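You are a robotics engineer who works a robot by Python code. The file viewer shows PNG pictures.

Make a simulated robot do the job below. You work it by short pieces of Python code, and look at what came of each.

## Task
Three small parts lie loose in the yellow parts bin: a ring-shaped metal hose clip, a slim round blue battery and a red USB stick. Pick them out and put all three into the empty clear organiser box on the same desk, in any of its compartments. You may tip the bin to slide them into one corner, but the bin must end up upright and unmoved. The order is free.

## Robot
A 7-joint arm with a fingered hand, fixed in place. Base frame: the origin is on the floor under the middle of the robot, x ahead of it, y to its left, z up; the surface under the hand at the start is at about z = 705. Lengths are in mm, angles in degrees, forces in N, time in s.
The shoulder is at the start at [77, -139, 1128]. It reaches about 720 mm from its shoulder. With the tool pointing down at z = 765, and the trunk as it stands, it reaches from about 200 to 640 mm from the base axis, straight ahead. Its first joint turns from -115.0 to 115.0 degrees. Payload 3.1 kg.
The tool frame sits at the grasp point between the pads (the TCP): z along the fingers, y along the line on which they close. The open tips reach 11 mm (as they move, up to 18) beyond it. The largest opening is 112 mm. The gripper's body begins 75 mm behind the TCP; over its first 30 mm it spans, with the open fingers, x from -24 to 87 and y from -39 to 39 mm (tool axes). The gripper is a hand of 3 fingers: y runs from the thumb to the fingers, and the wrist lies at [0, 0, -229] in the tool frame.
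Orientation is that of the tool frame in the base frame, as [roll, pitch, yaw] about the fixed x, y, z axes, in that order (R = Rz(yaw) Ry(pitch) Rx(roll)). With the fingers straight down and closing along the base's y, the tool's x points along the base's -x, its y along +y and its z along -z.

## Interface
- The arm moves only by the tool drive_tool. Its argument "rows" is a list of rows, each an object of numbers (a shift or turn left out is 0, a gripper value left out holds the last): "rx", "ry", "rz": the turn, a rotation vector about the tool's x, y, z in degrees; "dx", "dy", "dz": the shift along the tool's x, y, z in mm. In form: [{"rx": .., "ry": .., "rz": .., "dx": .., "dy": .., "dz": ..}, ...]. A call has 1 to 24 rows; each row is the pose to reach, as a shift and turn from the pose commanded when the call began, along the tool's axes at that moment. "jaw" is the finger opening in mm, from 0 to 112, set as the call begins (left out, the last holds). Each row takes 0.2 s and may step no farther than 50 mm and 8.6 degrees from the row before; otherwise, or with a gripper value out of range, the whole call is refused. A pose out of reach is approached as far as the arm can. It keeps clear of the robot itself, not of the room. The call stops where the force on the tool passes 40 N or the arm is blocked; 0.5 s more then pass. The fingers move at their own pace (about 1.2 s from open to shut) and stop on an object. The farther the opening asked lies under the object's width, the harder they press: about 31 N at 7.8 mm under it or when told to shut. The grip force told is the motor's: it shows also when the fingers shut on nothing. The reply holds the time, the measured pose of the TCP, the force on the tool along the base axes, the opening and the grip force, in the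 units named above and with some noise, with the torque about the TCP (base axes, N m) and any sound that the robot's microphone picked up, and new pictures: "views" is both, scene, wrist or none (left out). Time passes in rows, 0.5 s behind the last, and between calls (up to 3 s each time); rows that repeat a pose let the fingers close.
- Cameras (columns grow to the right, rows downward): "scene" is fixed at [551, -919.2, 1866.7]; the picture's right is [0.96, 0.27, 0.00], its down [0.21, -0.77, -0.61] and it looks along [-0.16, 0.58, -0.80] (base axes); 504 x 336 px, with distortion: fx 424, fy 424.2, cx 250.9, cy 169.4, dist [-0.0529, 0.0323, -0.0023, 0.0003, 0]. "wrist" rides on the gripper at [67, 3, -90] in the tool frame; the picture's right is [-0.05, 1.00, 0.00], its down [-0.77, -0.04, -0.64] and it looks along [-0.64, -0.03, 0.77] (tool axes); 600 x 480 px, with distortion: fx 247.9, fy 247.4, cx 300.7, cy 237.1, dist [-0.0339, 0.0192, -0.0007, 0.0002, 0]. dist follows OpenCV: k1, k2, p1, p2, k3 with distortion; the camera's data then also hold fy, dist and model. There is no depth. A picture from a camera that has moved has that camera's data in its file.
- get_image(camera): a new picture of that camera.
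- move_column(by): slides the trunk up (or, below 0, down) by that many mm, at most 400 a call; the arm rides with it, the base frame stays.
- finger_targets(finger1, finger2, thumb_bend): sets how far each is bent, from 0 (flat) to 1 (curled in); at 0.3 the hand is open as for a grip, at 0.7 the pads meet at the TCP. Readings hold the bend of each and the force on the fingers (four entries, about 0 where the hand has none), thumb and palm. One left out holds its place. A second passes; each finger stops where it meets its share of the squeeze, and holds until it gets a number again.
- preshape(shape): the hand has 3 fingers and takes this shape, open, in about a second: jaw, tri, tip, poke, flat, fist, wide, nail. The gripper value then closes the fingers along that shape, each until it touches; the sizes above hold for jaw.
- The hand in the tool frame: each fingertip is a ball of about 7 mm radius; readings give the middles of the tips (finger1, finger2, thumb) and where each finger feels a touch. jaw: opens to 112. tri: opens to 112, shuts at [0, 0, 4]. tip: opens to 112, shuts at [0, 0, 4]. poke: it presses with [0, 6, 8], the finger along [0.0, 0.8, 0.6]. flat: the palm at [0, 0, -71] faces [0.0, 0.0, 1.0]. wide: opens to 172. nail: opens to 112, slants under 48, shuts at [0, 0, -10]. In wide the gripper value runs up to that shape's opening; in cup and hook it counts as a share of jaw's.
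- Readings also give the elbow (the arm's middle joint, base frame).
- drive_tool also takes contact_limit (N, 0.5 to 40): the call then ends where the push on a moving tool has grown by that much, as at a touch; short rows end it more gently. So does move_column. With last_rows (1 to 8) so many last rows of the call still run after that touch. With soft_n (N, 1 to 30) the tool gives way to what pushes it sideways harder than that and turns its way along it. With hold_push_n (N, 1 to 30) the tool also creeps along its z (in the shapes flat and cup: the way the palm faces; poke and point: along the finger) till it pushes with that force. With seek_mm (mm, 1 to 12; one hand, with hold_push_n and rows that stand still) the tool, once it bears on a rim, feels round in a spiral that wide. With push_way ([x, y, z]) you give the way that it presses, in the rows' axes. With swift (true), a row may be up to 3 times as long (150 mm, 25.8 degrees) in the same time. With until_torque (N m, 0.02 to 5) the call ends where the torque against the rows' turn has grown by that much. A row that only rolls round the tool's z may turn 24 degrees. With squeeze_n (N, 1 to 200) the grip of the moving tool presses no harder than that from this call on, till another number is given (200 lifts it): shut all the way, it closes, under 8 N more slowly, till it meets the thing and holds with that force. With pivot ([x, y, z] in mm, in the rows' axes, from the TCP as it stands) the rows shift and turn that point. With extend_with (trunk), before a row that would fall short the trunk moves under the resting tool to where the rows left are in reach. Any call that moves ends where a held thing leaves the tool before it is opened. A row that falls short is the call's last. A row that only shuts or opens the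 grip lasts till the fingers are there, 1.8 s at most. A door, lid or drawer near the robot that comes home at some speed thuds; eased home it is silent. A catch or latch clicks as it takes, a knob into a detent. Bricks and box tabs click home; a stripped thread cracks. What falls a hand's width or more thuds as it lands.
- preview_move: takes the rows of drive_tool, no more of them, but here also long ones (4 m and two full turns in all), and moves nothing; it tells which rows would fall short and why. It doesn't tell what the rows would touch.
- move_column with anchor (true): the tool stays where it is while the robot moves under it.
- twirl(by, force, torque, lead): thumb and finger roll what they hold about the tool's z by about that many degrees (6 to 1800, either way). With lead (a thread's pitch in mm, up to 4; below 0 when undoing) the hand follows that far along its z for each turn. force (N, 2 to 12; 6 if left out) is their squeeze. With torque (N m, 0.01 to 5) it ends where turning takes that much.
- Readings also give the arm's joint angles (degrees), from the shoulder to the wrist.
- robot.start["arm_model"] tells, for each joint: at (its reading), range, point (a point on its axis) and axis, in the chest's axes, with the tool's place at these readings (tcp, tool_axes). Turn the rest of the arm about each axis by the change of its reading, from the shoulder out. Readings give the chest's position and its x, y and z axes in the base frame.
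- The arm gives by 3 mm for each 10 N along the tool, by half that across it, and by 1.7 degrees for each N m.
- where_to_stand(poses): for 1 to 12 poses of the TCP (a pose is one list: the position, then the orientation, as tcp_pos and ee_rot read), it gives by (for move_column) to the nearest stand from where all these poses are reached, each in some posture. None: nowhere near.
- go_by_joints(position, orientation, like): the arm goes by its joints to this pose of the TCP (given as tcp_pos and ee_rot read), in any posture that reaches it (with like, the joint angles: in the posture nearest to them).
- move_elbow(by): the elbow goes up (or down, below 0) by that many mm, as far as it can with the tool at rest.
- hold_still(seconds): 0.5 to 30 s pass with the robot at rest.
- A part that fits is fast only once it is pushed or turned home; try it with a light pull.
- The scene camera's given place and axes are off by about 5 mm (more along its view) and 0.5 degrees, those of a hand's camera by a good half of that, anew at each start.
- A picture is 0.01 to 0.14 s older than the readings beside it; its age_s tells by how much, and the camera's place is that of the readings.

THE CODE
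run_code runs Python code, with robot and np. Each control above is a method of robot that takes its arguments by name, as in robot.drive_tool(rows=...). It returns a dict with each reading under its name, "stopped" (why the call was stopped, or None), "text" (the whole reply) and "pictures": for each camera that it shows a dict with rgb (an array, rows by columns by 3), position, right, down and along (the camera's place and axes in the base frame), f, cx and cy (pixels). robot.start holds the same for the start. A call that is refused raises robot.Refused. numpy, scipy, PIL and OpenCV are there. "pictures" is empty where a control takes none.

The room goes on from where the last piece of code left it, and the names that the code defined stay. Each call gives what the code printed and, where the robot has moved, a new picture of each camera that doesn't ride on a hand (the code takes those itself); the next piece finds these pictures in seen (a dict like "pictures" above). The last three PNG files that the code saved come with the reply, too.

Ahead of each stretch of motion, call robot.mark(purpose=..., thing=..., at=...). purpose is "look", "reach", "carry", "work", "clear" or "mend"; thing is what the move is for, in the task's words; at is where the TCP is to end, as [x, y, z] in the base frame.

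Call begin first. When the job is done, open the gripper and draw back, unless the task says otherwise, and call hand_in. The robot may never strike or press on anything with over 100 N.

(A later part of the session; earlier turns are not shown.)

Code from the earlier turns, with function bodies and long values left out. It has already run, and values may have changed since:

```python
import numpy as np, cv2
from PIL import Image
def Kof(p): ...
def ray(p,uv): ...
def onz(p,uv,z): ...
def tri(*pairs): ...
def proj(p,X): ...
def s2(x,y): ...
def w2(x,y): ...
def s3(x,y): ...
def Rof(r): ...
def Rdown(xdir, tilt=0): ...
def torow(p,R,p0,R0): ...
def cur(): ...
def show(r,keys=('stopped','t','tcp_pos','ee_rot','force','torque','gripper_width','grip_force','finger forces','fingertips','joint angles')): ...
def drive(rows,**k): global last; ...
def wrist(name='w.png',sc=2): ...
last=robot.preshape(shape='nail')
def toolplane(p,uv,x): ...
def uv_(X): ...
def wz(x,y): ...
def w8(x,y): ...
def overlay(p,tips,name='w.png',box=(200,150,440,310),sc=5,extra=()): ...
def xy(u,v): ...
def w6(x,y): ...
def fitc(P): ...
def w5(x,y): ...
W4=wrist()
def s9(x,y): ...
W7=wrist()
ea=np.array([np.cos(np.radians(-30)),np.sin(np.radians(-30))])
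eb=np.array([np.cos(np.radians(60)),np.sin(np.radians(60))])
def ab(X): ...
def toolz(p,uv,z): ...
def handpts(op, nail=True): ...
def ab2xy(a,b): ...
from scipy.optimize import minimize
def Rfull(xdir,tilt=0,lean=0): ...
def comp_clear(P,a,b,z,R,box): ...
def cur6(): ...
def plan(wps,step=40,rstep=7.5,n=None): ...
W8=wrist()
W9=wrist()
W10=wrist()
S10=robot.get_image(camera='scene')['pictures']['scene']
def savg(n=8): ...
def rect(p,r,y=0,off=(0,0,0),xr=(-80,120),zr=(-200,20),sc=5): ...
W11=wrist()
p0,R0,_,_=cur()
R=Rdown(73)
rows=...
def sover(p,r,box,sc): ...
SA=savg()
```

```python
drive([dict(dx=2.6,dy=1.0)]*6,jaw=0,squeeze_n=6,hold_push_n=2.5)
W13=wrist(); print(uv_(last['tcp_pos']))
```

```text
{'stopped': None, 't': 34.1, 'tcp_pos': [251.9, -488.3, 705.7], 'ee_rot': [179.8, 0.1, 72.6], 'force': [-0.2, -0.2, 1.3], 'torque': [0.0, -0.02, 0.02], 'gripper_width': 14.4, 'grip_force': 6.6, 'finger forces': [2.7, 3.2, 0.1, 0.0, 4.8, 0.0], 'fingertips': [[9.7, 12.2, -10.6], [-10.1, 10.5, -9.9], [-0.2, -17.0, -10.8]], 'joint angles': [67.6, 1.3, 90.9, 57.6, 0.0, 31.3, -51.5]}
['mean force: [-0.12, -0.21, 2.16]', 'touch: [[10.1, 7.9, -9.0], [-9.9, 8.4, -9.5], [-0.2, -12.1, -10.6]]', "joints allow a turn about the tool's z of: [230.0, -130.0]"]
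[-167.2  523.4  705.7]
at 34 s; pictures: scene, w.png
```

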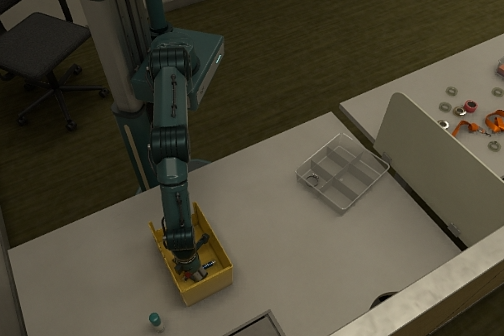

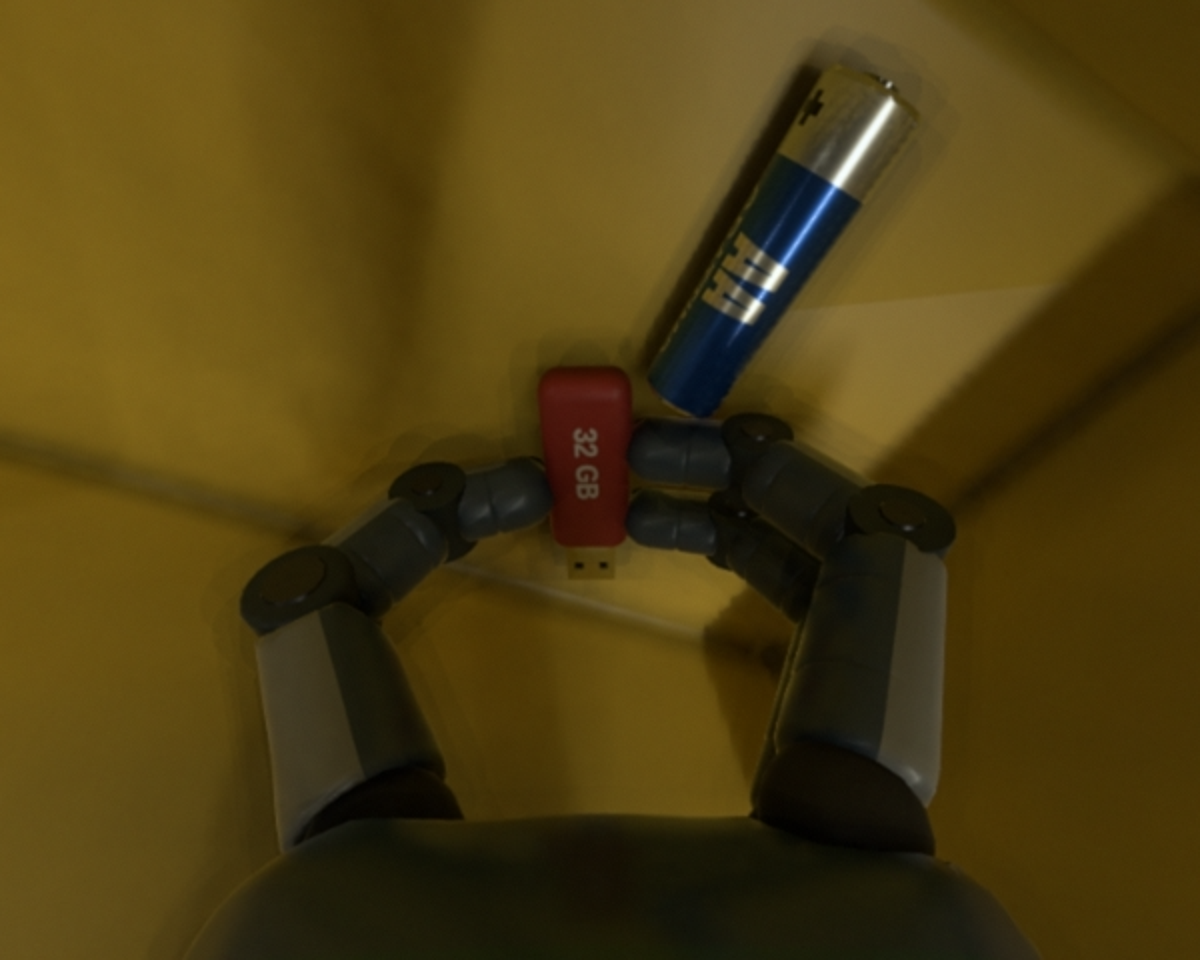

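```python
def rimfit(z):
    out={}
    out['N']=[ab(onz(p,w2(*q),z))[1] for p,q in [(W7,(900,469)),(W8,(900,400)),(W8,(600,606)),(W9,(1000,488)),(W9,(650,718)),(W10,(850,331))]]
    out['L']=[ab(onz(p,w2(*q),z))[0] for p,q in [(W7,(400,380)),(W7,(275,5)),(W8,(150,540)),(W9,(100,738)),(W10,(100,190)),(W10,(300,378))]]
    out['R']=[ab(onz(p,w2(*q),z))[0] for p,q in [(W7,(1100,315)),(W8,(1185,130)),(W10,(1097,80))]]
    return out
for z in (753,757,761): print(z,{k:np.array(v).tolist() for k,v in rimfit(z).items()})
for n,(a,b,c) in {'cross':((743,224),(790,208),(622,110)),'divL':((374,240),(106,693),(272,320))}.items():
    X,e=tri((W7,w2(*a)),(W9,w2(*b)),(W10,w2(*c))); print(n,ab(X),e)
def comp_clear(P,a,b,z,R,box):
    X=R.apply(P[:,:3])+[*ab2xy(a,b),z]
    A=X[:,:2]@ea;B=X[:,:2]@eb;Z=X[:,2]; k=np.clip((Z-707)/46,0,1)
    a0,a1,b0,b1,ta0,ta1,tb0,tb1=box
    d=np.stack([A-(a0-ta0*k),(a1+ta1*k)-A,B-(b0-tb0*k),(b1+tb1*k)-B],1)
    H=np.array([759 if t else 753 for t in box[4:]])
    h=np.maximum(Z[:,None]-H,0)
    d=np.where(h>0,np.hypot(np.maximum(d,0),h),d)
    return (d.min(1)-P[:,3]).min()
C2=(547.5,644,162,235,0,6,8,0); C3=(451,545.5,237,315,6,0,0,0); C4=(547.5,644,237,315,0,6,0,0)
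usbp=np.array([[x,y,-7,4] for x in (-26,0,26) for y in (-7.5,1.5)])
H1=handpts(14.4);H1[:,1]-=2.5
P=np.vstack([H1,handpts(22),usbp])
for nm,C,x0 in (('C2',C2,[597,197]),('C3',C3,[496,276])):
  for z in (706,712,718):
    o=[]
    for xd in (0,10,20,25,30,35,45,60,85,95,100):
        r=minimize(lambda q:-comp_clear(P,q[0],q[1],z,Rfull(xd),C),x0,method='Nelder-Mead'); o.append((xd,r.x.round().tolist(),round(float(-r.fun),1)))
    print(nm,z,o)
```

```text
753 {'N': [145.6, 144.0, 143.2, 137.4, 136.9, 148.1], 'L': [438.4, 439.3, 434.9, 433.1, 436.8, 437.2], 'R': [659.7, 664.0, 660.0]}
757 {'N': [149.0, 149.7, 149.0, 147.3, 146.9, 151.2], 'L': [440.3, 441.2, 438.6, 439.5, 439.3, 439.7], 'R': [655.6, 657.1, 656.1]}
761 {'N': [152.3, 155.4, 154.7, 157.2, 156.8, 154.2], 'L': [442.3, 443.1, 442.4, 445.9, 441.8, 442.1], 'R': [651.5, 650.1, 652.1]}
cross [546.2 235.3 753.7] [0.4, 0.1, 0.4]
divL [445.  236.9 754.9] [0.5, 0.7, 0.3]
C2 706 [(0, [596.0, 197.0], -11.1), (10, [590.0, 198.0], -8.0), (20, [597.0, 198.0], -3.6), (25, [597.0, 199.0], -1.0), (30, [596.0, 199.0], -0.3), (35, [597.0, 199.0], -1.4), (45, [598.0, 197.0], -2.6), (60, [599.0, 202.0], -1.8), (85, [597.0, 193.0], -1.4), (95, [596.0, 191.0], -1.1), (100, [592.0, 191.0], -3.7)]
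C2 712 [(0, [590.0, 199.0], -8.3), (10, [587.0, 201.0], -5.9), (20, [596.0, 198.0], -3.1), (25, [596.0, 199.0], -0.6), (30, [596.0, 198.0], 0.0), (35, [597.0, 197.0], -1.0), (45, [598.0, 194.0], -2.2), (60, [599.0, 196.0], -1.4), (85, [597.0, 195.0], -1.0), (95, [595.0, 191.0], -0.4), (100, [594.0, 192.0], -2.8)]
C2 718 [(0, [597.0, 198.0], -4.9), (10, [592.0, 200.0], -3.3), (20, [590.0, 201.0], 0.3), (25, [595.0, 200.0], 1.8), (30, [595.0, 201.0], 2.3), (35, [595.0, 196.0], 1.5), (45, [595.0, 199.0], 0.7), (60, [597.0, 198.0], 1.0), (85, [595.0, 196.0], 1.5), (95, [593.0, 193.0], 2.3), (100, [590.0, 194.0], 0.3)]
C3 706 [(0, [482.0, 278.0], -12.4), (10, [489.0, 279.0], -9.3), (20, [491.0, 280.0], -4.9), (25, [494.0, 280.0], -2.3), (30, [493.0, 280.0], -1.4), (35, [494.0, 283.0], -2.5), (45, [495.0, 276.0], -3.7), (60, [496.0, 277.0], -2.8), (85, [494.0, 276.0], -2.5), (95, [493.0, 272.0], -2.3), (100, [495.0, 272.0], -4.9)]
C3 712 [(0, [496.0, 278.0], -7.3), (10, [504.0, 277.0], -5.8), (20, [490.0, 279.0], -3.7), (25, [494.0, 280.0], -1.6), (30, [494.0, 279.0], -0.7), (35, [494.0, 279.0], -1.8), (45, [495.0, 270.0], -2.8), (60, [496.0, 276.0], -2.1), (85, [494.0, 274.0], -1.8), (95, [493.0, 272.0], -1.6), (100, [492.0, 273.0], -3.7)]
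C3 718 [(0, [502.0, 278.0], -5.2), (10, [494.0, 279.0], -2.0), (20, [496.0, 279.0], 1.2), (25, [496.0, 279.0], 2.5), (30, [496.0, 276.0], 2.0), (35, [497.0, 277.0], 1.1), (45, [497.0, 274.0], -0.2), (60, [498.0, 270.0], 0.1), (85, [497.0, 273.0], 1.1), (95, [496.0, 273.0], 2.5), (100, [493.0, 273.0], 1.2)]
at 34 s; pictures: none, as the robot has not moved
```

```python
robot.mark(purpose='carry',thing='red USB stick',at=[*ab2xy(496,277),718])
p0,R0,_,_=cur()
lift=[torow([p0[0],p0[1],z],R0,p0,R0) for z in (711,719,729)]
keep=last; last=dict(last); last['tcp_pos']=[p0[0],p0[1],729]
_,G=plan([[*xy(-167,522),790,72.6],[*xy(-150,516),852,71],[*xy(-60,490),872,62],[500,-130,850,36],[*ab2xy(496,277),785,27]],step=42)
last=keep
rows=lift+[torow(g[:3],Rfull(*g[3:]),p0,R0) for g in G]
for g in G: print(g.round(),uv_(g[:3]))
pv=robot.preview_move(rows=rows); print(pv['text'])
if 'every row is in reach' in pv['text']:
    drive(rows,squeeze_n=8); W14=wrist(); print(ab(np.array(last['tcp_pos'])))
```

```text
[ 251. -488.  749.   73.   -0.   -0.] [-167.5  522.9  749. ]
[ 251. -487.  789.   73.   -0.   -0.] [-167.  522.  789.]
[ 254. -481.  828.   72.    0.    0.] [-160.9  519.7  828.4]
[ 264. -460.  858.   70.    0.    0.] [-138.8  512.3  858.4]
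[ 282. -426.  868.   66.    0.    0.] [-101.7  501.1  868.2]
[ 302. -392.  872.   62.    0.    0.] [-63.2 490.8 872. ]
[ 324. -358.  872.   59.    0.    0.] [-24.  482.7 871.7]
[ 348. -326.  871.   55.    0.    0.] [ 15.6 476.7 870.7]
[ 373. -295.  869.   52.    0.    0.] [ 55.3 471.9 869. ]
[ 398. -264.  867.   49.    0.    0.] [ 95.  467.9 866.7]
[ 423. -233.  864.   46.    0.    0.] [134.8 464.  863.8]
[ 448. -202.  860.   42.    0.    0.] [174.4 459.7 860.2]
[ 473. -170.  856.   40.    0.    0.] [213.9 454.4 856.1]
[ 495. -137.  851.   37.    0.    0.] [253.  447.4 851.2]
[ 516. -104.  843.   34.    0.    0.] [291.  438.5 842.9]
[534. -72. 827.  31.   0.   0.] [326.6 429.  827.3]
[551. -42. 808.  29.   0.   0.] [360.2 419.  807.9]
[563. -19. 792.  28.   0.   0.] [384.6 411.2 792.3]
[568.  -8. 785.  27.   0.   0.] [395.9 407.4 785. ]
every row is in reach
fingertips at the last pose, as now bent (base frame): [[581.0, -13.0, 794.0], [563.0, -21.0, 794.0], [559.0, 8.0, 795.0]]
{'stopped': None, 't': 39.6, 'tcp_pos': [567.7, -5.7, 783.5], 'ee_rot': [-179.9, 0.2, 27.4], 'force': [-0.6, 0.2, -0.6], 'torque': [0.0, 0.0, 0.01], 'gripper_width': 11.9, 'grip_force': 8.4, 'finger forces': [3.5, 3.5, 0.1, 0.0, 7.2, 0.0], 'fingertips': [[9.4, 10.8, -9.8], [-10.1, 10.5, -9.9], [-0.3, -15.6, -11.0]], 'joint angles': [1.9, -1.6, 69.4, 83.1, 0.1, 27.5, 62.3]}
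['touch: [[10.0, 6.9, -10.5], [-10.9, 6.9, -10.3], [0.2, -11.7, -10.4]]', "joints allow a turn about the tool's z of: [120.0, -240.0]"]
[494.5 278.9 783.5]
at 40 s; pictures: scene, w.png
```

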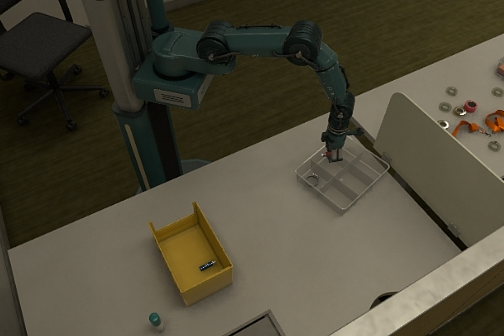

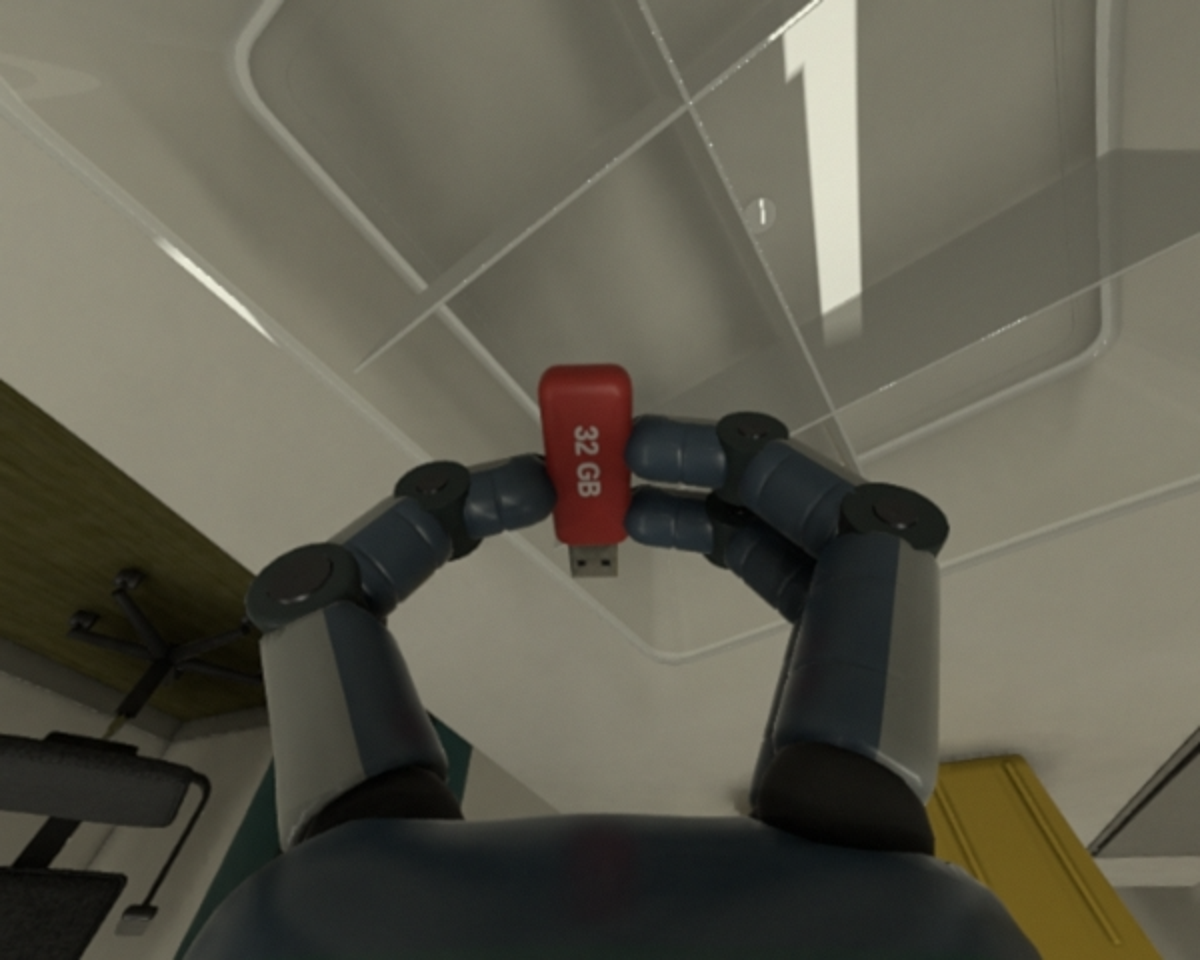

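```python
print({n:ab(onz(W14,w2(*q),753.7)).tolist() for n,q in {'cross2':(690,104),'cross1':(835,412),'divL2':(355,372)}.items()})
p0,R0,_,_=cur(); print(ab(W14['position']-R0.apply([67,3,-90])))
for n,uv,x in [('f1 pip',(893,512),20),('f1 pip out',(949,528),18),('th pip',(300,578),10),('th pip out',(246,603),8)]:
    print(n,toolplane(W14,w2(*uv),x))
H1=handpts(12);H1[:,1]-=2.5
P=np.vstack([H1,handpts(20),usbp])
for z in (707,712,715,718):
    r=minimize(lambda q:-comp_clear(P,q[0],q[1],z,Rfull(q[2]),C3),[496,277,28],method='Nelder-Mead'); print(z,r.x.round(1),-r.fun)
```

```text
{'cross2': [545.6, 321.0, 753.7], 'cross1': [544.9, 235.2, 753.7], 'divL2': [444.1, 322.1, 753.7]}
[495.7 280.  783.1]
f1 pip [ 20.   41.1 -40.9]
f1 pip out [ 18.   48.7 -42.5]
th pip [ 10.  -46.4 -40.9]
th pip out [  8.  -54.4 -43.9]
707 [493.1 280.   28. ] -0.42405280591964356
712 [493.3 279.8  28. ] 0.07635290157446661
715 [494.1 279.6  27.2] 1.12764142051277
718 [495.1 279.3  26.2] 2.8103646901724613
at 40 s; pictures: none, as the robot has not moved
```

```python
C3=(451,544.6,236.2,320.2,6,0,0,0)
for z in (706,709,712,715):
    r=minimize(lambda q:-comp_clear(P,q[0],q[1],z,Rfull(q[2]),C3),[496,277,25],method='Nelder-Mead'); print(z,r.x.round(1),-r.fun)
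r=minimize(lambda q:-comp_clear(P,q[0],q[1],710,Rfull(q[2]),C3),[496,277,25],method='Nelder-Mead'); a,b,xd=r.x
a-=.6;b-=.6
zs=(774,760,746,734,725,719,715,712)
rows=[torow([*ab2xy(494.5+(a-494.5)*min(1,(i+1)/3),278.9+(b-278.9)*min(1,(i+1)/3)),z],Rdown(27.4+(xd-27.4)*min(1,(i+1)/3)),p0,R0) for i,z in enumerate(zs)]
drive(rows,contact_limit=2)
W15=wrist(); print(ab(np.array(last['tcp_pos'])))
```

```text
706 [492.4 282.   23.8] 0.30628517274772094
709 [492.4 283.1  25.8] -0.12306698813853245
712 [492.7 282.9  25.8] 0.25560754196669677
715 [493.3 282.2  23.9] 1.6075696832293147
{'stopped': "stopped in row 8: the force on the tool changed by as much as was asked; the commanded pose now lies on the row's line, as far along as the tool got", 't': 43.0, 'tcp_pos': [566.0, -2.5, 721.7], 'ee_rot': [179.8, -0.2, 24.1], 'force': [-0.1, -0.1, 0.4], 'torque': [-0.02, 0.0, -0.01], 'gripper_width': 11.8, 'grip_force': 8.4, 'finger forces': [4.3, 3.7, 0.1, 0.1, 7.7, 0.1], 'fingertips': [[9.4, 10.8, -9.8], [-10.1, 10.5, -9.9], [-0.3, -15.6, -11.0]], 'joint angles': [0.9, -0.7, 83.1, 72.0, -0.3, 24.7, 65.9]}
['touch: [[9.6, 6.9, -8.7], [-9.7, 6.8, -10.4], [0.3, -10.8, -10.7]]', "joints allow a turn about the tool's z of: [110.0, -250.0]", "stopped in row 8: the force on the tool changed by as much as was asked; the commanded pose now lies on the row's line, as far along as the tool got"]
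[491.4 280.8 721.7]
at 43 s; pictures: scene, w.png
```

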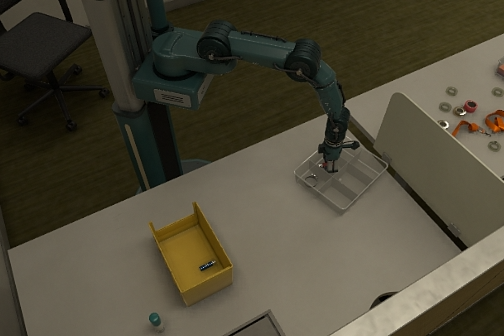

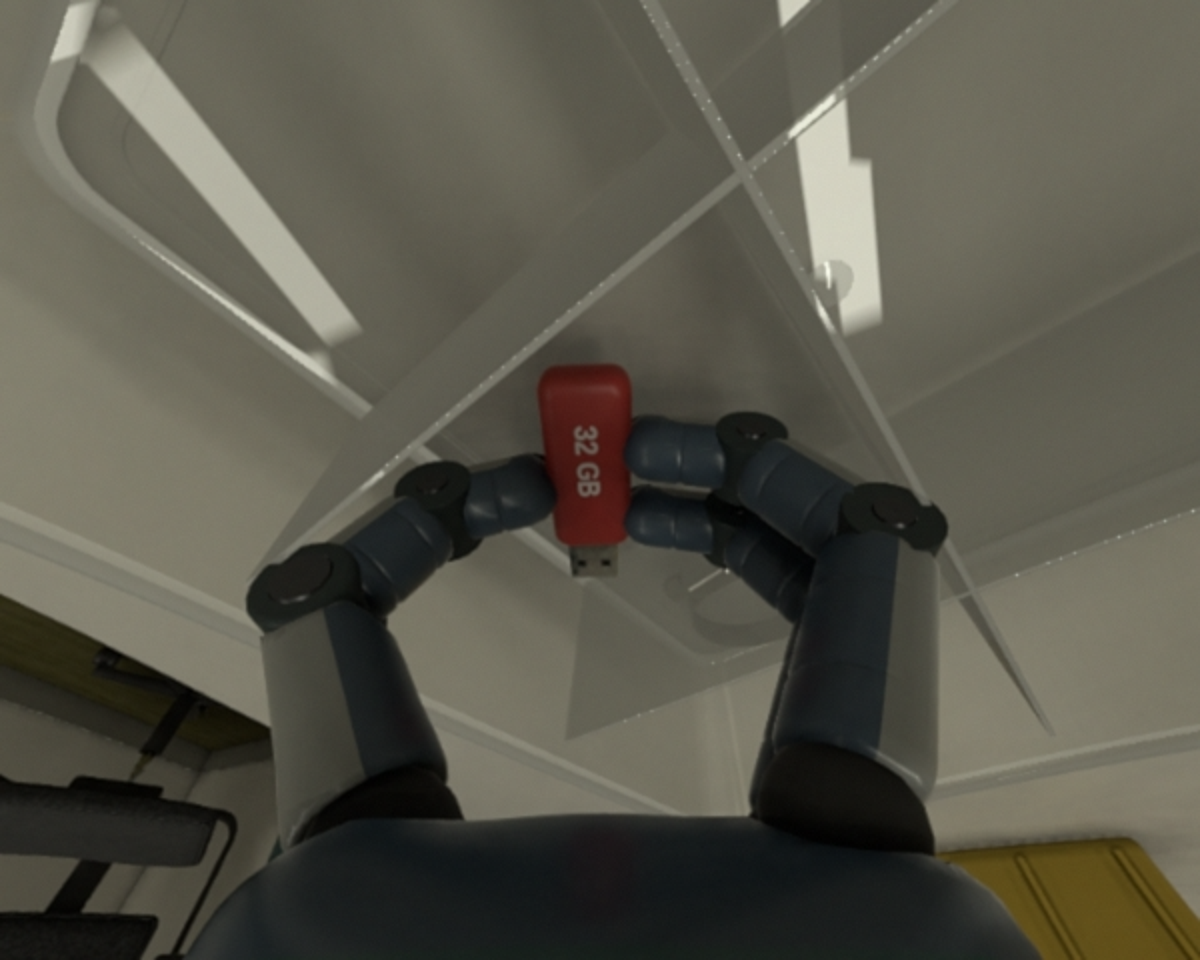

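```python
print({n:ab(onz(W15,w2(*q),753.7)).tolist() for n,q in {'cross2':(745,172),'cross1':(972,594),'divL1':(567,740),'divN':(1055,738)}.items()})
SA=savg()
a=np.hstack([S10['rgb'][120:230,285:405],SA['rgb'][120:230,285:405]])
Image.fromarray((np.clip(cv2.resize(np.float32(a),None,fx=6,fy=6,interpolation=cv2.INTER_CUBIC)/255,0,1)**.7*255).astype(np.uint8)).save('s2.png')
print(last['text'])
```

```text
{'cross2': [541.8, 317.5, 753.7], 'cross1': [542.7, 228.2, 753.7], 'divL1': [439.8, 228.0, 753.7], 'divN': [544.6, 143.3, 753.7]}
t: 43.0
tcp_pos: [566.0, -2.5, 721.7]
ee_rot: [179.8, -0.2, 24.1]
force: [-0.1, -0.1, 0.4]
torque: [-0.02, 0.0, -0.01]
gripper_width: 11.8
grip_force: 8.4
shape: nail
bend: [0.72, 0.72, 0.52]
finger forces: [4.3, 3.7, 0.1, 0.1, 7.7, 0.1]
fingertips: [[9.4, 10.8, -9.8], [-10.1, 10.5, -9.9], [-0.3, -15.6, -11.0]]
touch: [[9.6, 6.9, -8.7], [-9.7, 6.8, -10.4], [0.3, -10.8, -10.7]]
joint angles: [0.9, -0.7, 83.1, 72.0, -0.3, 24.7, 65.9]
elbow: [438.3, -1.7, 1142.4]
joints allow a turn about the tool's z of: [110.0, -250.0]
trunk travel left (down, up): [-725.0, 265.0]
chest position: [1.9, 0.7, 1148.4]
chest axes: [[1.0, 0.0, -0.0021], [0.0, 1.0, -0.001], [0.0021, 0.001, 1.0]]
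stopped in row 8: the force on the tool changed by as much as was asked; the commanded pose now lies on the row's line, as far along as the tool got
at 43 s; pictures: s2.png
```

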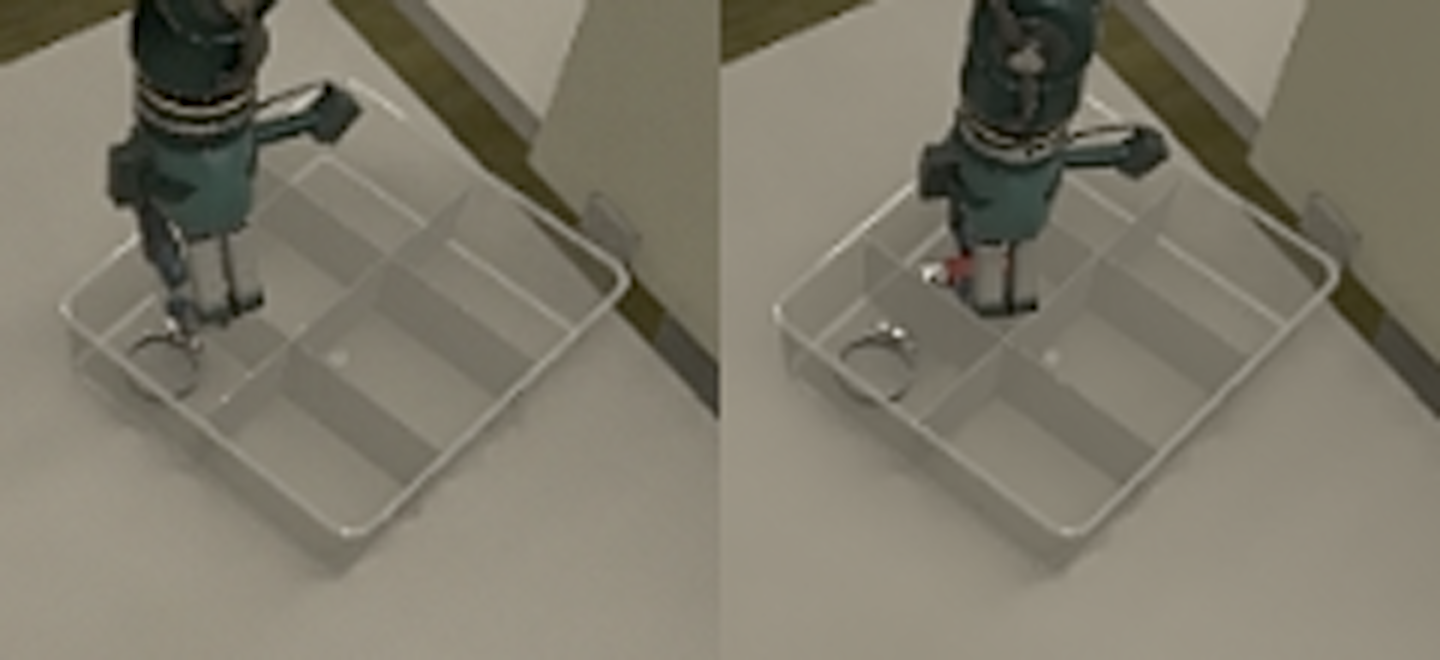

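```python
robot.mark(purpose='clear',thing='red USB stick',at=[*ab2xy(491,270),800])
rows,G=plan([[*ab2xy(491.4,280.5),765,24],[*ab2xy(491,270),802,16]],step=28,rstep=6)
drive([dict(dz=0)]*2+rows,jaw=21)
W16=wrist()
```

```text
{'stopped': None, 't': 45.4, 'tcp_pos': [559.4, -12.2, 800.5], 'ee_rot': [179.9, 0.0, 15.9], 'force': [0.5, -0.1, 0.6], 'torque': [0.0, 0.02, -0.01], 'gripper_width': 22.4, 'grip_force': 0.0, 'finger forces': [0.0, 0.1, 0.0, 0.0, 0.1, 0.0], 'fingertips': [[10.1, 17.0, -8.5], [-9.2, 18.0, -10.0], [-0.2, -18.8, -11.6]], 'joint angles': [0.7, 1.2, 64.6, 88.7, 0.1, 26.6, 72.1]}
["joints allow a turn about the tool's z of: [110.0, -250.0]"]
at 45 s; pictures: scene, w.png
```

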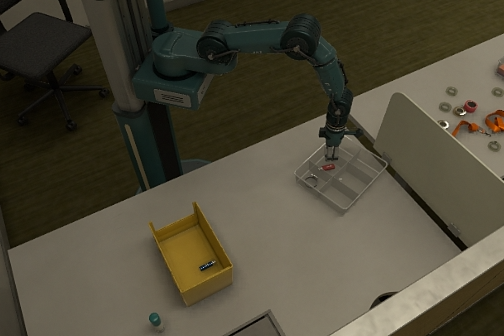

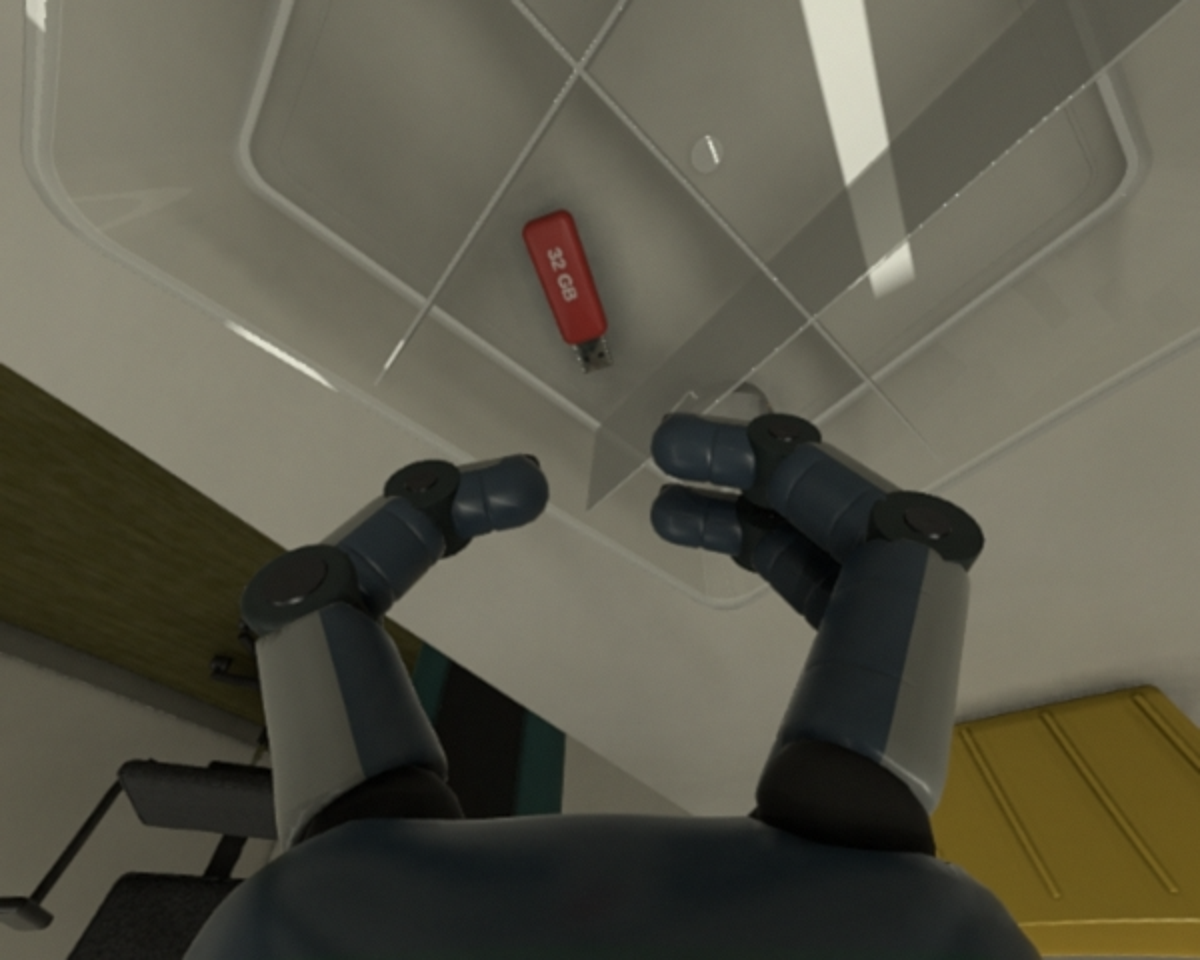

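```python
print({n:ab(onz(W16,w2(*q),753.7)).tolist() for n,q in {'cross2':(579,70),'cross1':(812,319),'divL1':(588,511),'divL2':(376,385),'divN':(945,463)}.items()})
print('bat',[uv_(onz(W13,w2(*q),715.5)) for q in [(648,378),(712,415),(822,72),(918,120)]])
robot.mark(purpose='reach',thing='blue battery',at=[*xy(-122.5,525),705])
rows,G=plan([[505,-130,852,-14],[*xy(-40,510),880,-84],[*xy(-118,524),858,-105],[*xy(-122.5,525),768,-107]],step=42,rstep=7.8)
for g in G: print(g.round(),uv_(g[:3]))
pv=robot.preview_move(rows=rows); print(pv['text'])
if 'every row is in reach' in pv['text']:
    drive(rows,jaw=34); W17=wrist(); print(uv_(last['tcp_pos']))
    SA=savg(); Image.fromarray(sover(SA,last,(130,170,260,320),7)).save('s2.png')
```

```text
{'cross2': [539.6, 320.4, 753.7], 'cross1': [543.9, 235.1, 753.7], 'divL1': [444.0, 230.8, 753.7], 'divL2': [438.7, 315.7, 753.7], 'divN': [548.0, 154.3, 753.7]}
bat [array([-142.2,  521.3,  715.5]), array([-144. ,  536. ,  715.5]), array([-95.2, 520.7, 715.5]), array([-93.7, 535.4, 715.5])]
[553. -28. 809.  12.   0.  -0.] [371.3 410.7 808.9]
[540. -59. 825.   4.   0.  -0.] [339.7 423.3 825.3]
[525. -90. 840.  -4.   0.  -0.] [307.8 435.  839.6]
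[ 510. -120.  850.  -11.    0.   -0.] [275.6 445.8 849.9]
[ 494. -150.  856.  -19.    0.    0.] [242.7 455.5 855.7]
[ 476. -181.  861.  -27.    0.    0.] [208.8 464.1 860.7]
[ 457. -211.  865.  -35.    0.    0.] [174.  471.8 865.3]
[ 437. -240.  869.  -43.    0.    0.] [138.8 478.9 869.4]
[ 416. -270.  873.  -51.    0.    0.] [103.5 485.3 872.9]
[ 396. -299.  876.  -58.    0.    0.] [ 68.4 491.4 875.7]
[ 376. -328.  878.  -66.    0.    0.] [ 33.9 497.2 877.9]
[ 356. -355.  879.  -74.    0.    0.] [4.000e-01 5.028e+02 8.793e+02]
[ 337. -382.  880.  -82.    0.    0.] [-31.7 508.5 880. ]
[ 319. -408.  878.  -90.    0.    0.] [-62.3 514.1 878.5]
[ 302. -432.  873.  -98.    0.    0.] [-91.8 519.3 872.7]
[ 287. -454.  856. -105.    0.    0.] [-118.4  524.1  856.3]
[ 285. -457.  814. -107.    0.    0.] [-121.7  524.8  814.3]
[ 285. -458.  783. -107.    0.    0.] [-122.4  525.   782.7]
[ 285. -458.  768. -107.    0.    0.] [-122.5  525.   768. ]
every row is in reach
fingertips at the last pose, as now bent (base frame): [[265.0, -462.0, 777.0], [270.0, -443.0, 778.0], [303.0, -463.0, 779.0]]
{'stopped': None, 't': 50.3, 'tcp_pos': [283.6, -456.3, 766.4], 'ee_rot': [179.7, 0.3, -107.1], 'force': [0.4, 0.3, 0.4], 'torque': [-0.02, 0.0, -0.03], 'gripper_width': 31.5, 'grip_force': 0.0, 'finger forces': [0.0, 0.0, 0.0, 0.0, 0.0, 0.1], 'fingertips': [[10.2, 23.6, -9.5], [-10.0, 23.3, -8.8], [-0.3, -25.5, -10.8]], 'joint angles': [41.5, 30.2, 75.7, 73.1, -0.2, 31.6, 125.5]}
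["joints allow a turn about the tool's z of: [50.0, -310.0]"]
[-122.1  523.2  766.4]
at 50 s; pictures: scene, w.png, s2.png
```

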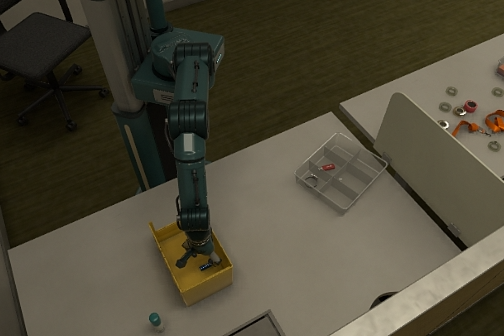

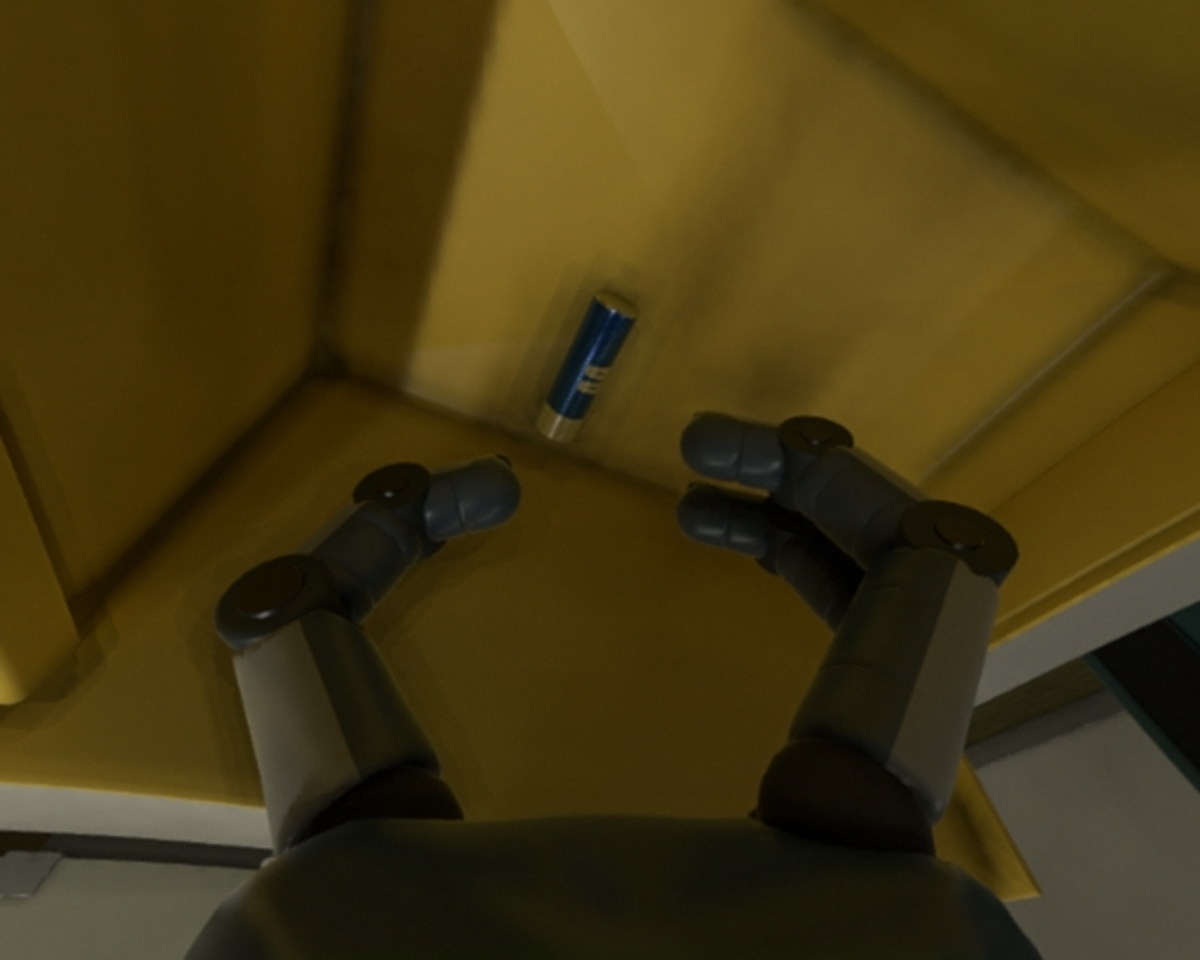

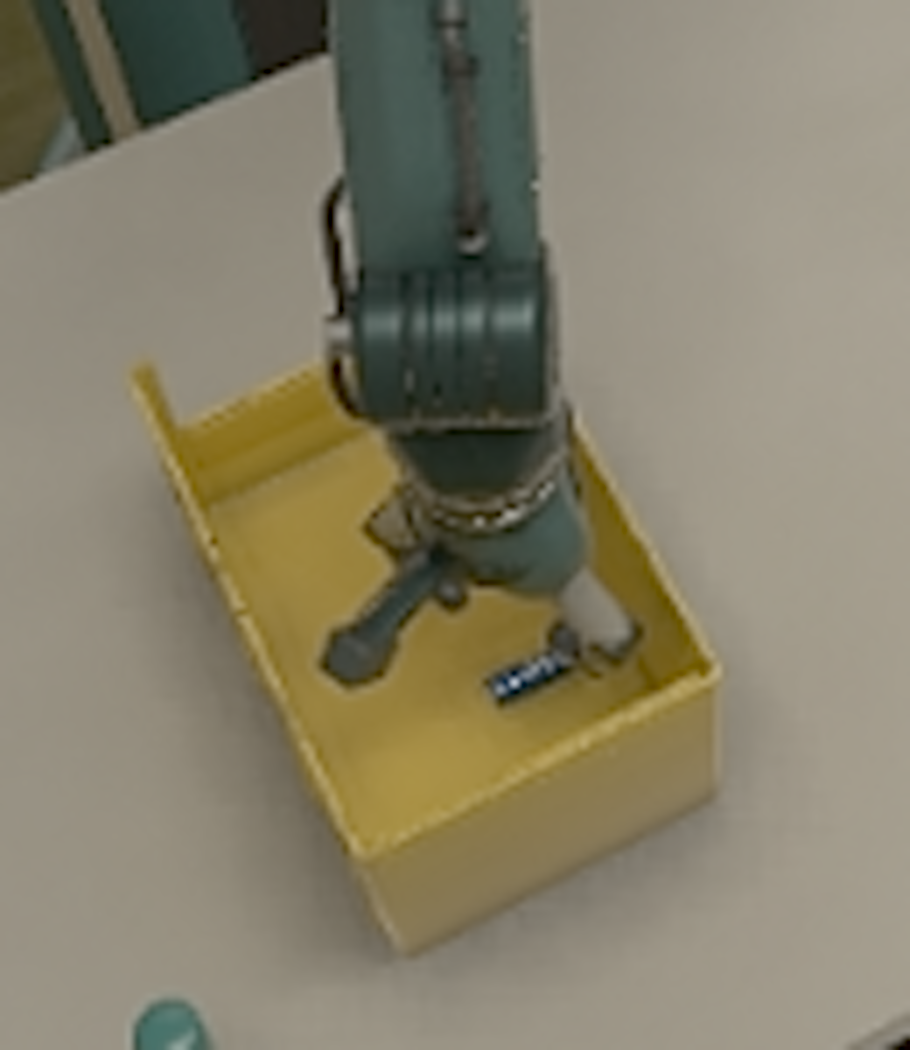

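```python
print('bat',[uv_(onz(W17,w2(*q),715.5)) for q in [(595,297),(637,315),(537,425),(570,441)]])
print('floor',[uv_(onz(W17,w2(*q),708)) for q in [(322,360),(500,425),(680,490),(1170,272),(850,40)]])
print('rimR',[uv_(onz(W17,w2(*q),828)) for q in [(0,784),(260,805),(1040,895)]])
p0,R0,_,_=cur(); print(uv_(W17['position']-R0.apply([67,3,-90])))
print([uv_(p0+R0.apply(t)) for t in last['fingertips']])
X,e=tri((W17,w2(592,380)),(W13,w2(762,285))); print(uv_(X),e)
```

```text
bat [array([-136.5,  534.1,  715.5]), array([-136.9,  520.7,  715.5]), array([-88.2, 533.7, 715.5]), array([-86.7, 520.9, 715.5])]
floor [array([-77.6, 605.7, 708. ]), array([-77.5, 544.6, 708. ]), array([-77.8, 469.8, 708. ]), array([-212.2,  383.1,  708. ]), array([-212. ,  505.1,  708. ])]
rimR [array([-67.7, 601.5, 828. ]), array([-70. , 566.4, 828. ]), array([-78.7, 376.2, 828. ])]
[-122.5  525.3  766.7]
[array([-142.2,  507.2,  776. ]), array([-124.2,  498. ,  775.4]), array([-109.9,  545.7,  777.1])]
[-117.8  525.7  726.3] [0.7, 0.7]
at 50 s; pictures: none, as the robot has not moved
```

```python
p0,R0,_,_=cur()
rows=[torow([*xy(-122.6,523),z],Rdown(-107),p0,R0) for z in (757,745,733,722,714,709,706.5,704.5,702.5)]
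drive(rows,contact_limit=3)
W18=wrist(); print(uv_(last['tcp_pos']))
SA=savg(); Image.fromarray(sover(SA,last,(130,170,260,320),7)).save('s2.png')
```

```text
{'stopped': "stopped in row 9: the force on the tool changed by as much as was asked; the commanded pose now lies on the row's line, as far along as the tool got", 't': 53.9, 'tcp_pos': [282.8, -457.8, 705.5], 'ee_rot': [179.9, -0.1, -107.1], 'force': [0.8, 0.1, 0.3], 'torque': [0.01, 0.02, 0.0], 'gripper_width': 33.7, 'grip_force': 0.1, 'finger forces': [0.0, 0.1, 0.1, 0.0, 0.0, 0.0], 'fingertips': [[9.8, 24.3, -9.6], [-10.2, 23.8, -10.3], [-0.3, -25.5, -10.8]], 'joint angles': [45.1, 25.6, 89.7, 60.1, -0.3, 30.1, 126.6]}
["joints allow a turn about the tool's z of: [50.0, -310.0]", "stopped in row 9: the force on the tool changed by as much as was asked; the commanded pose now lies on the row's line, as far along as the tool got"]
[-123.7  523.7  705.5]
at 54 s; pictures: scene, w.png, s2.png
```

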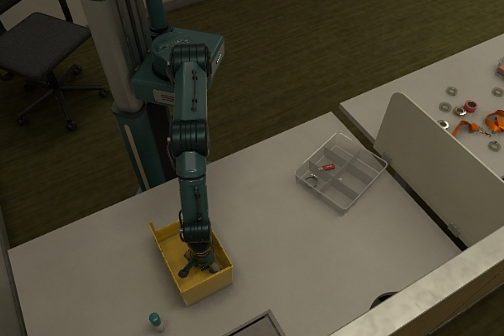

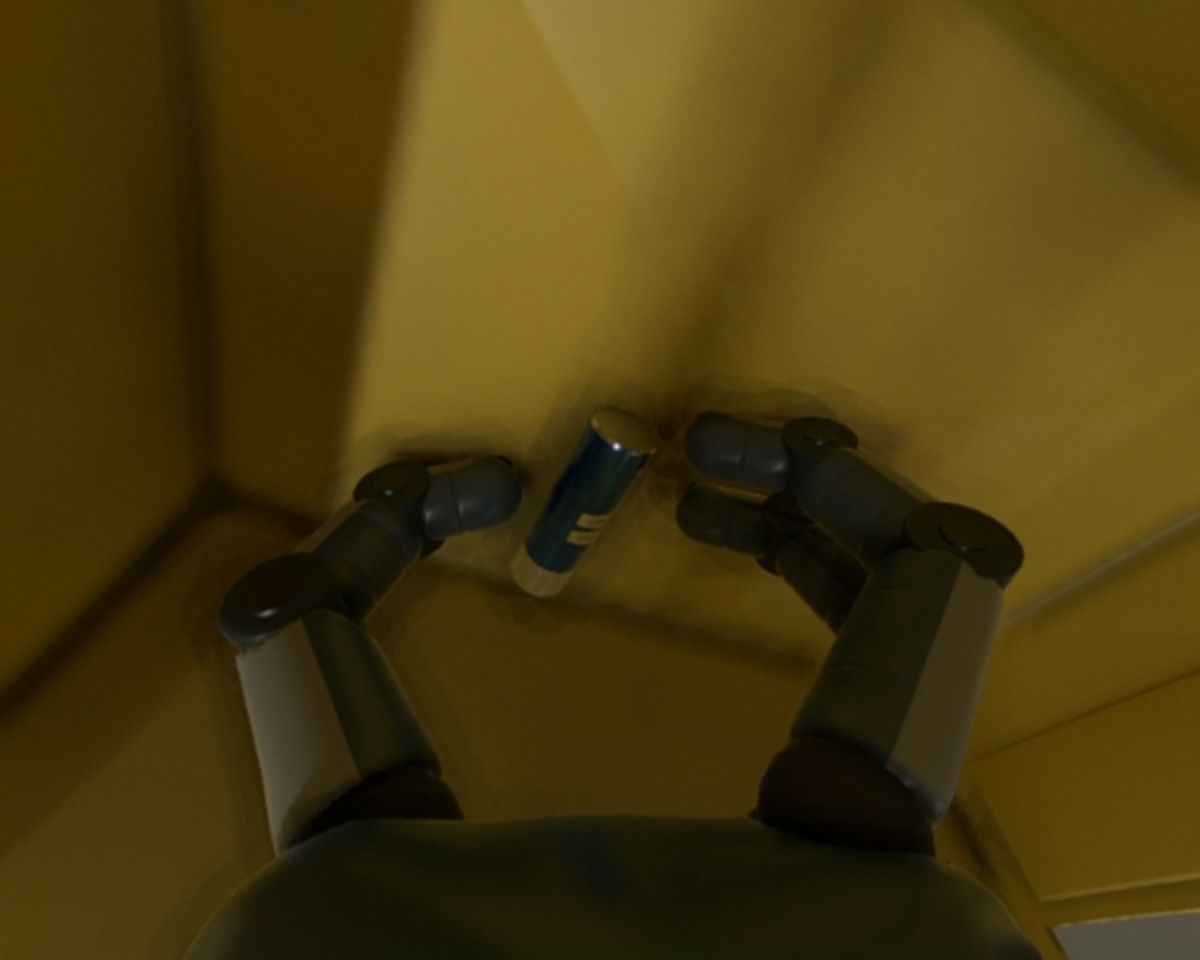

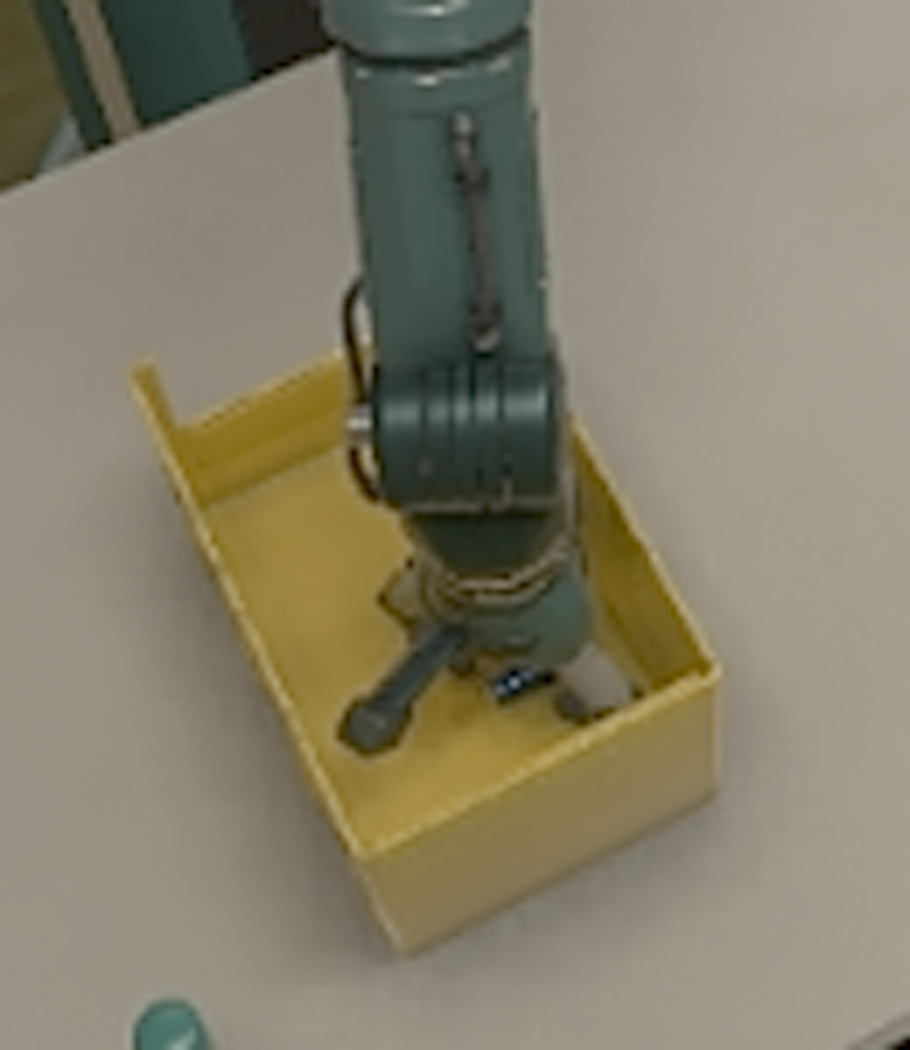

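```python
p0,R0,_,_=cur()
def toolz(p,uv,z):
    o,d=ray(p,uv); d=R0.inv().apply(d); o=np.array([67.,3,-90]); return (o+d*(z-o[2])/d[2]).round(1)
print([toolz(W18,w2(*q),-10) for q in [(591,418),(656,445),(624,432),(512,565),(560,590)]])
print([toolz(W18,w2(*q),-10) for q in [(718,447),(708,514),(488,488)]])
```

```text
[array([ 15.3,  -1.7, -10. ]), array([  8.3,  10.9, -10. ]), array([ 11.7,   4.6, -10. ]), array([-26.8, -23.8, -10. ]), array([-37.2, -13. , -10. ])]
[array([  7.2,  23.3, -10. ]), array([-11.4,  23. , -10. ]), array([ -1.4, -24.8, -10. ])]
at 54 s; pictures: none, as the robot has not moved
```

```python
drive([dict(dx=-4.2,dy=0.5)]*6,jaw=0,squeeze_n=6,hold_push_n=2.5)
W19=wrist(); print(uv_(last['tcp_pos']))
```

```text
{'stopped': None, 't': 55.6, 'tcp_pos': [284.6, -455.3, 705.9], 'ee_rot': [179.9, -0.1, -107.1], 'force': [0.2, -0.8, 1.5], 'torque': [0.0, 0.02, -0.02], 'gripper_width': 11.1, 'grip_force': 5.7, 'finger forces': [2.9, 2.5, 0.0, 0.0, 4.5, 0.0], 'fingertips': [[10.3, 10.4, -9.6], [-9.5, 9.2, -9.7], [0.3, -15.3, -11.1]], 'joint angles': [44.6, 26.1, 89.5, 61.1, -0.3, 29.2, 126.6]}
['mean force: [0.07, -0.38, 1.3]', 'touch: [[10.0, 6.2, -9.7], [-9.2, 5.6, -9.3], [0.4, -9.5, -10.1]]', "joints allow a turn about the tool's z of: [50.0, -310.0]"]
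[-120.7  523.2  705.9]
at 56 s; pictures: scene, w.png
```

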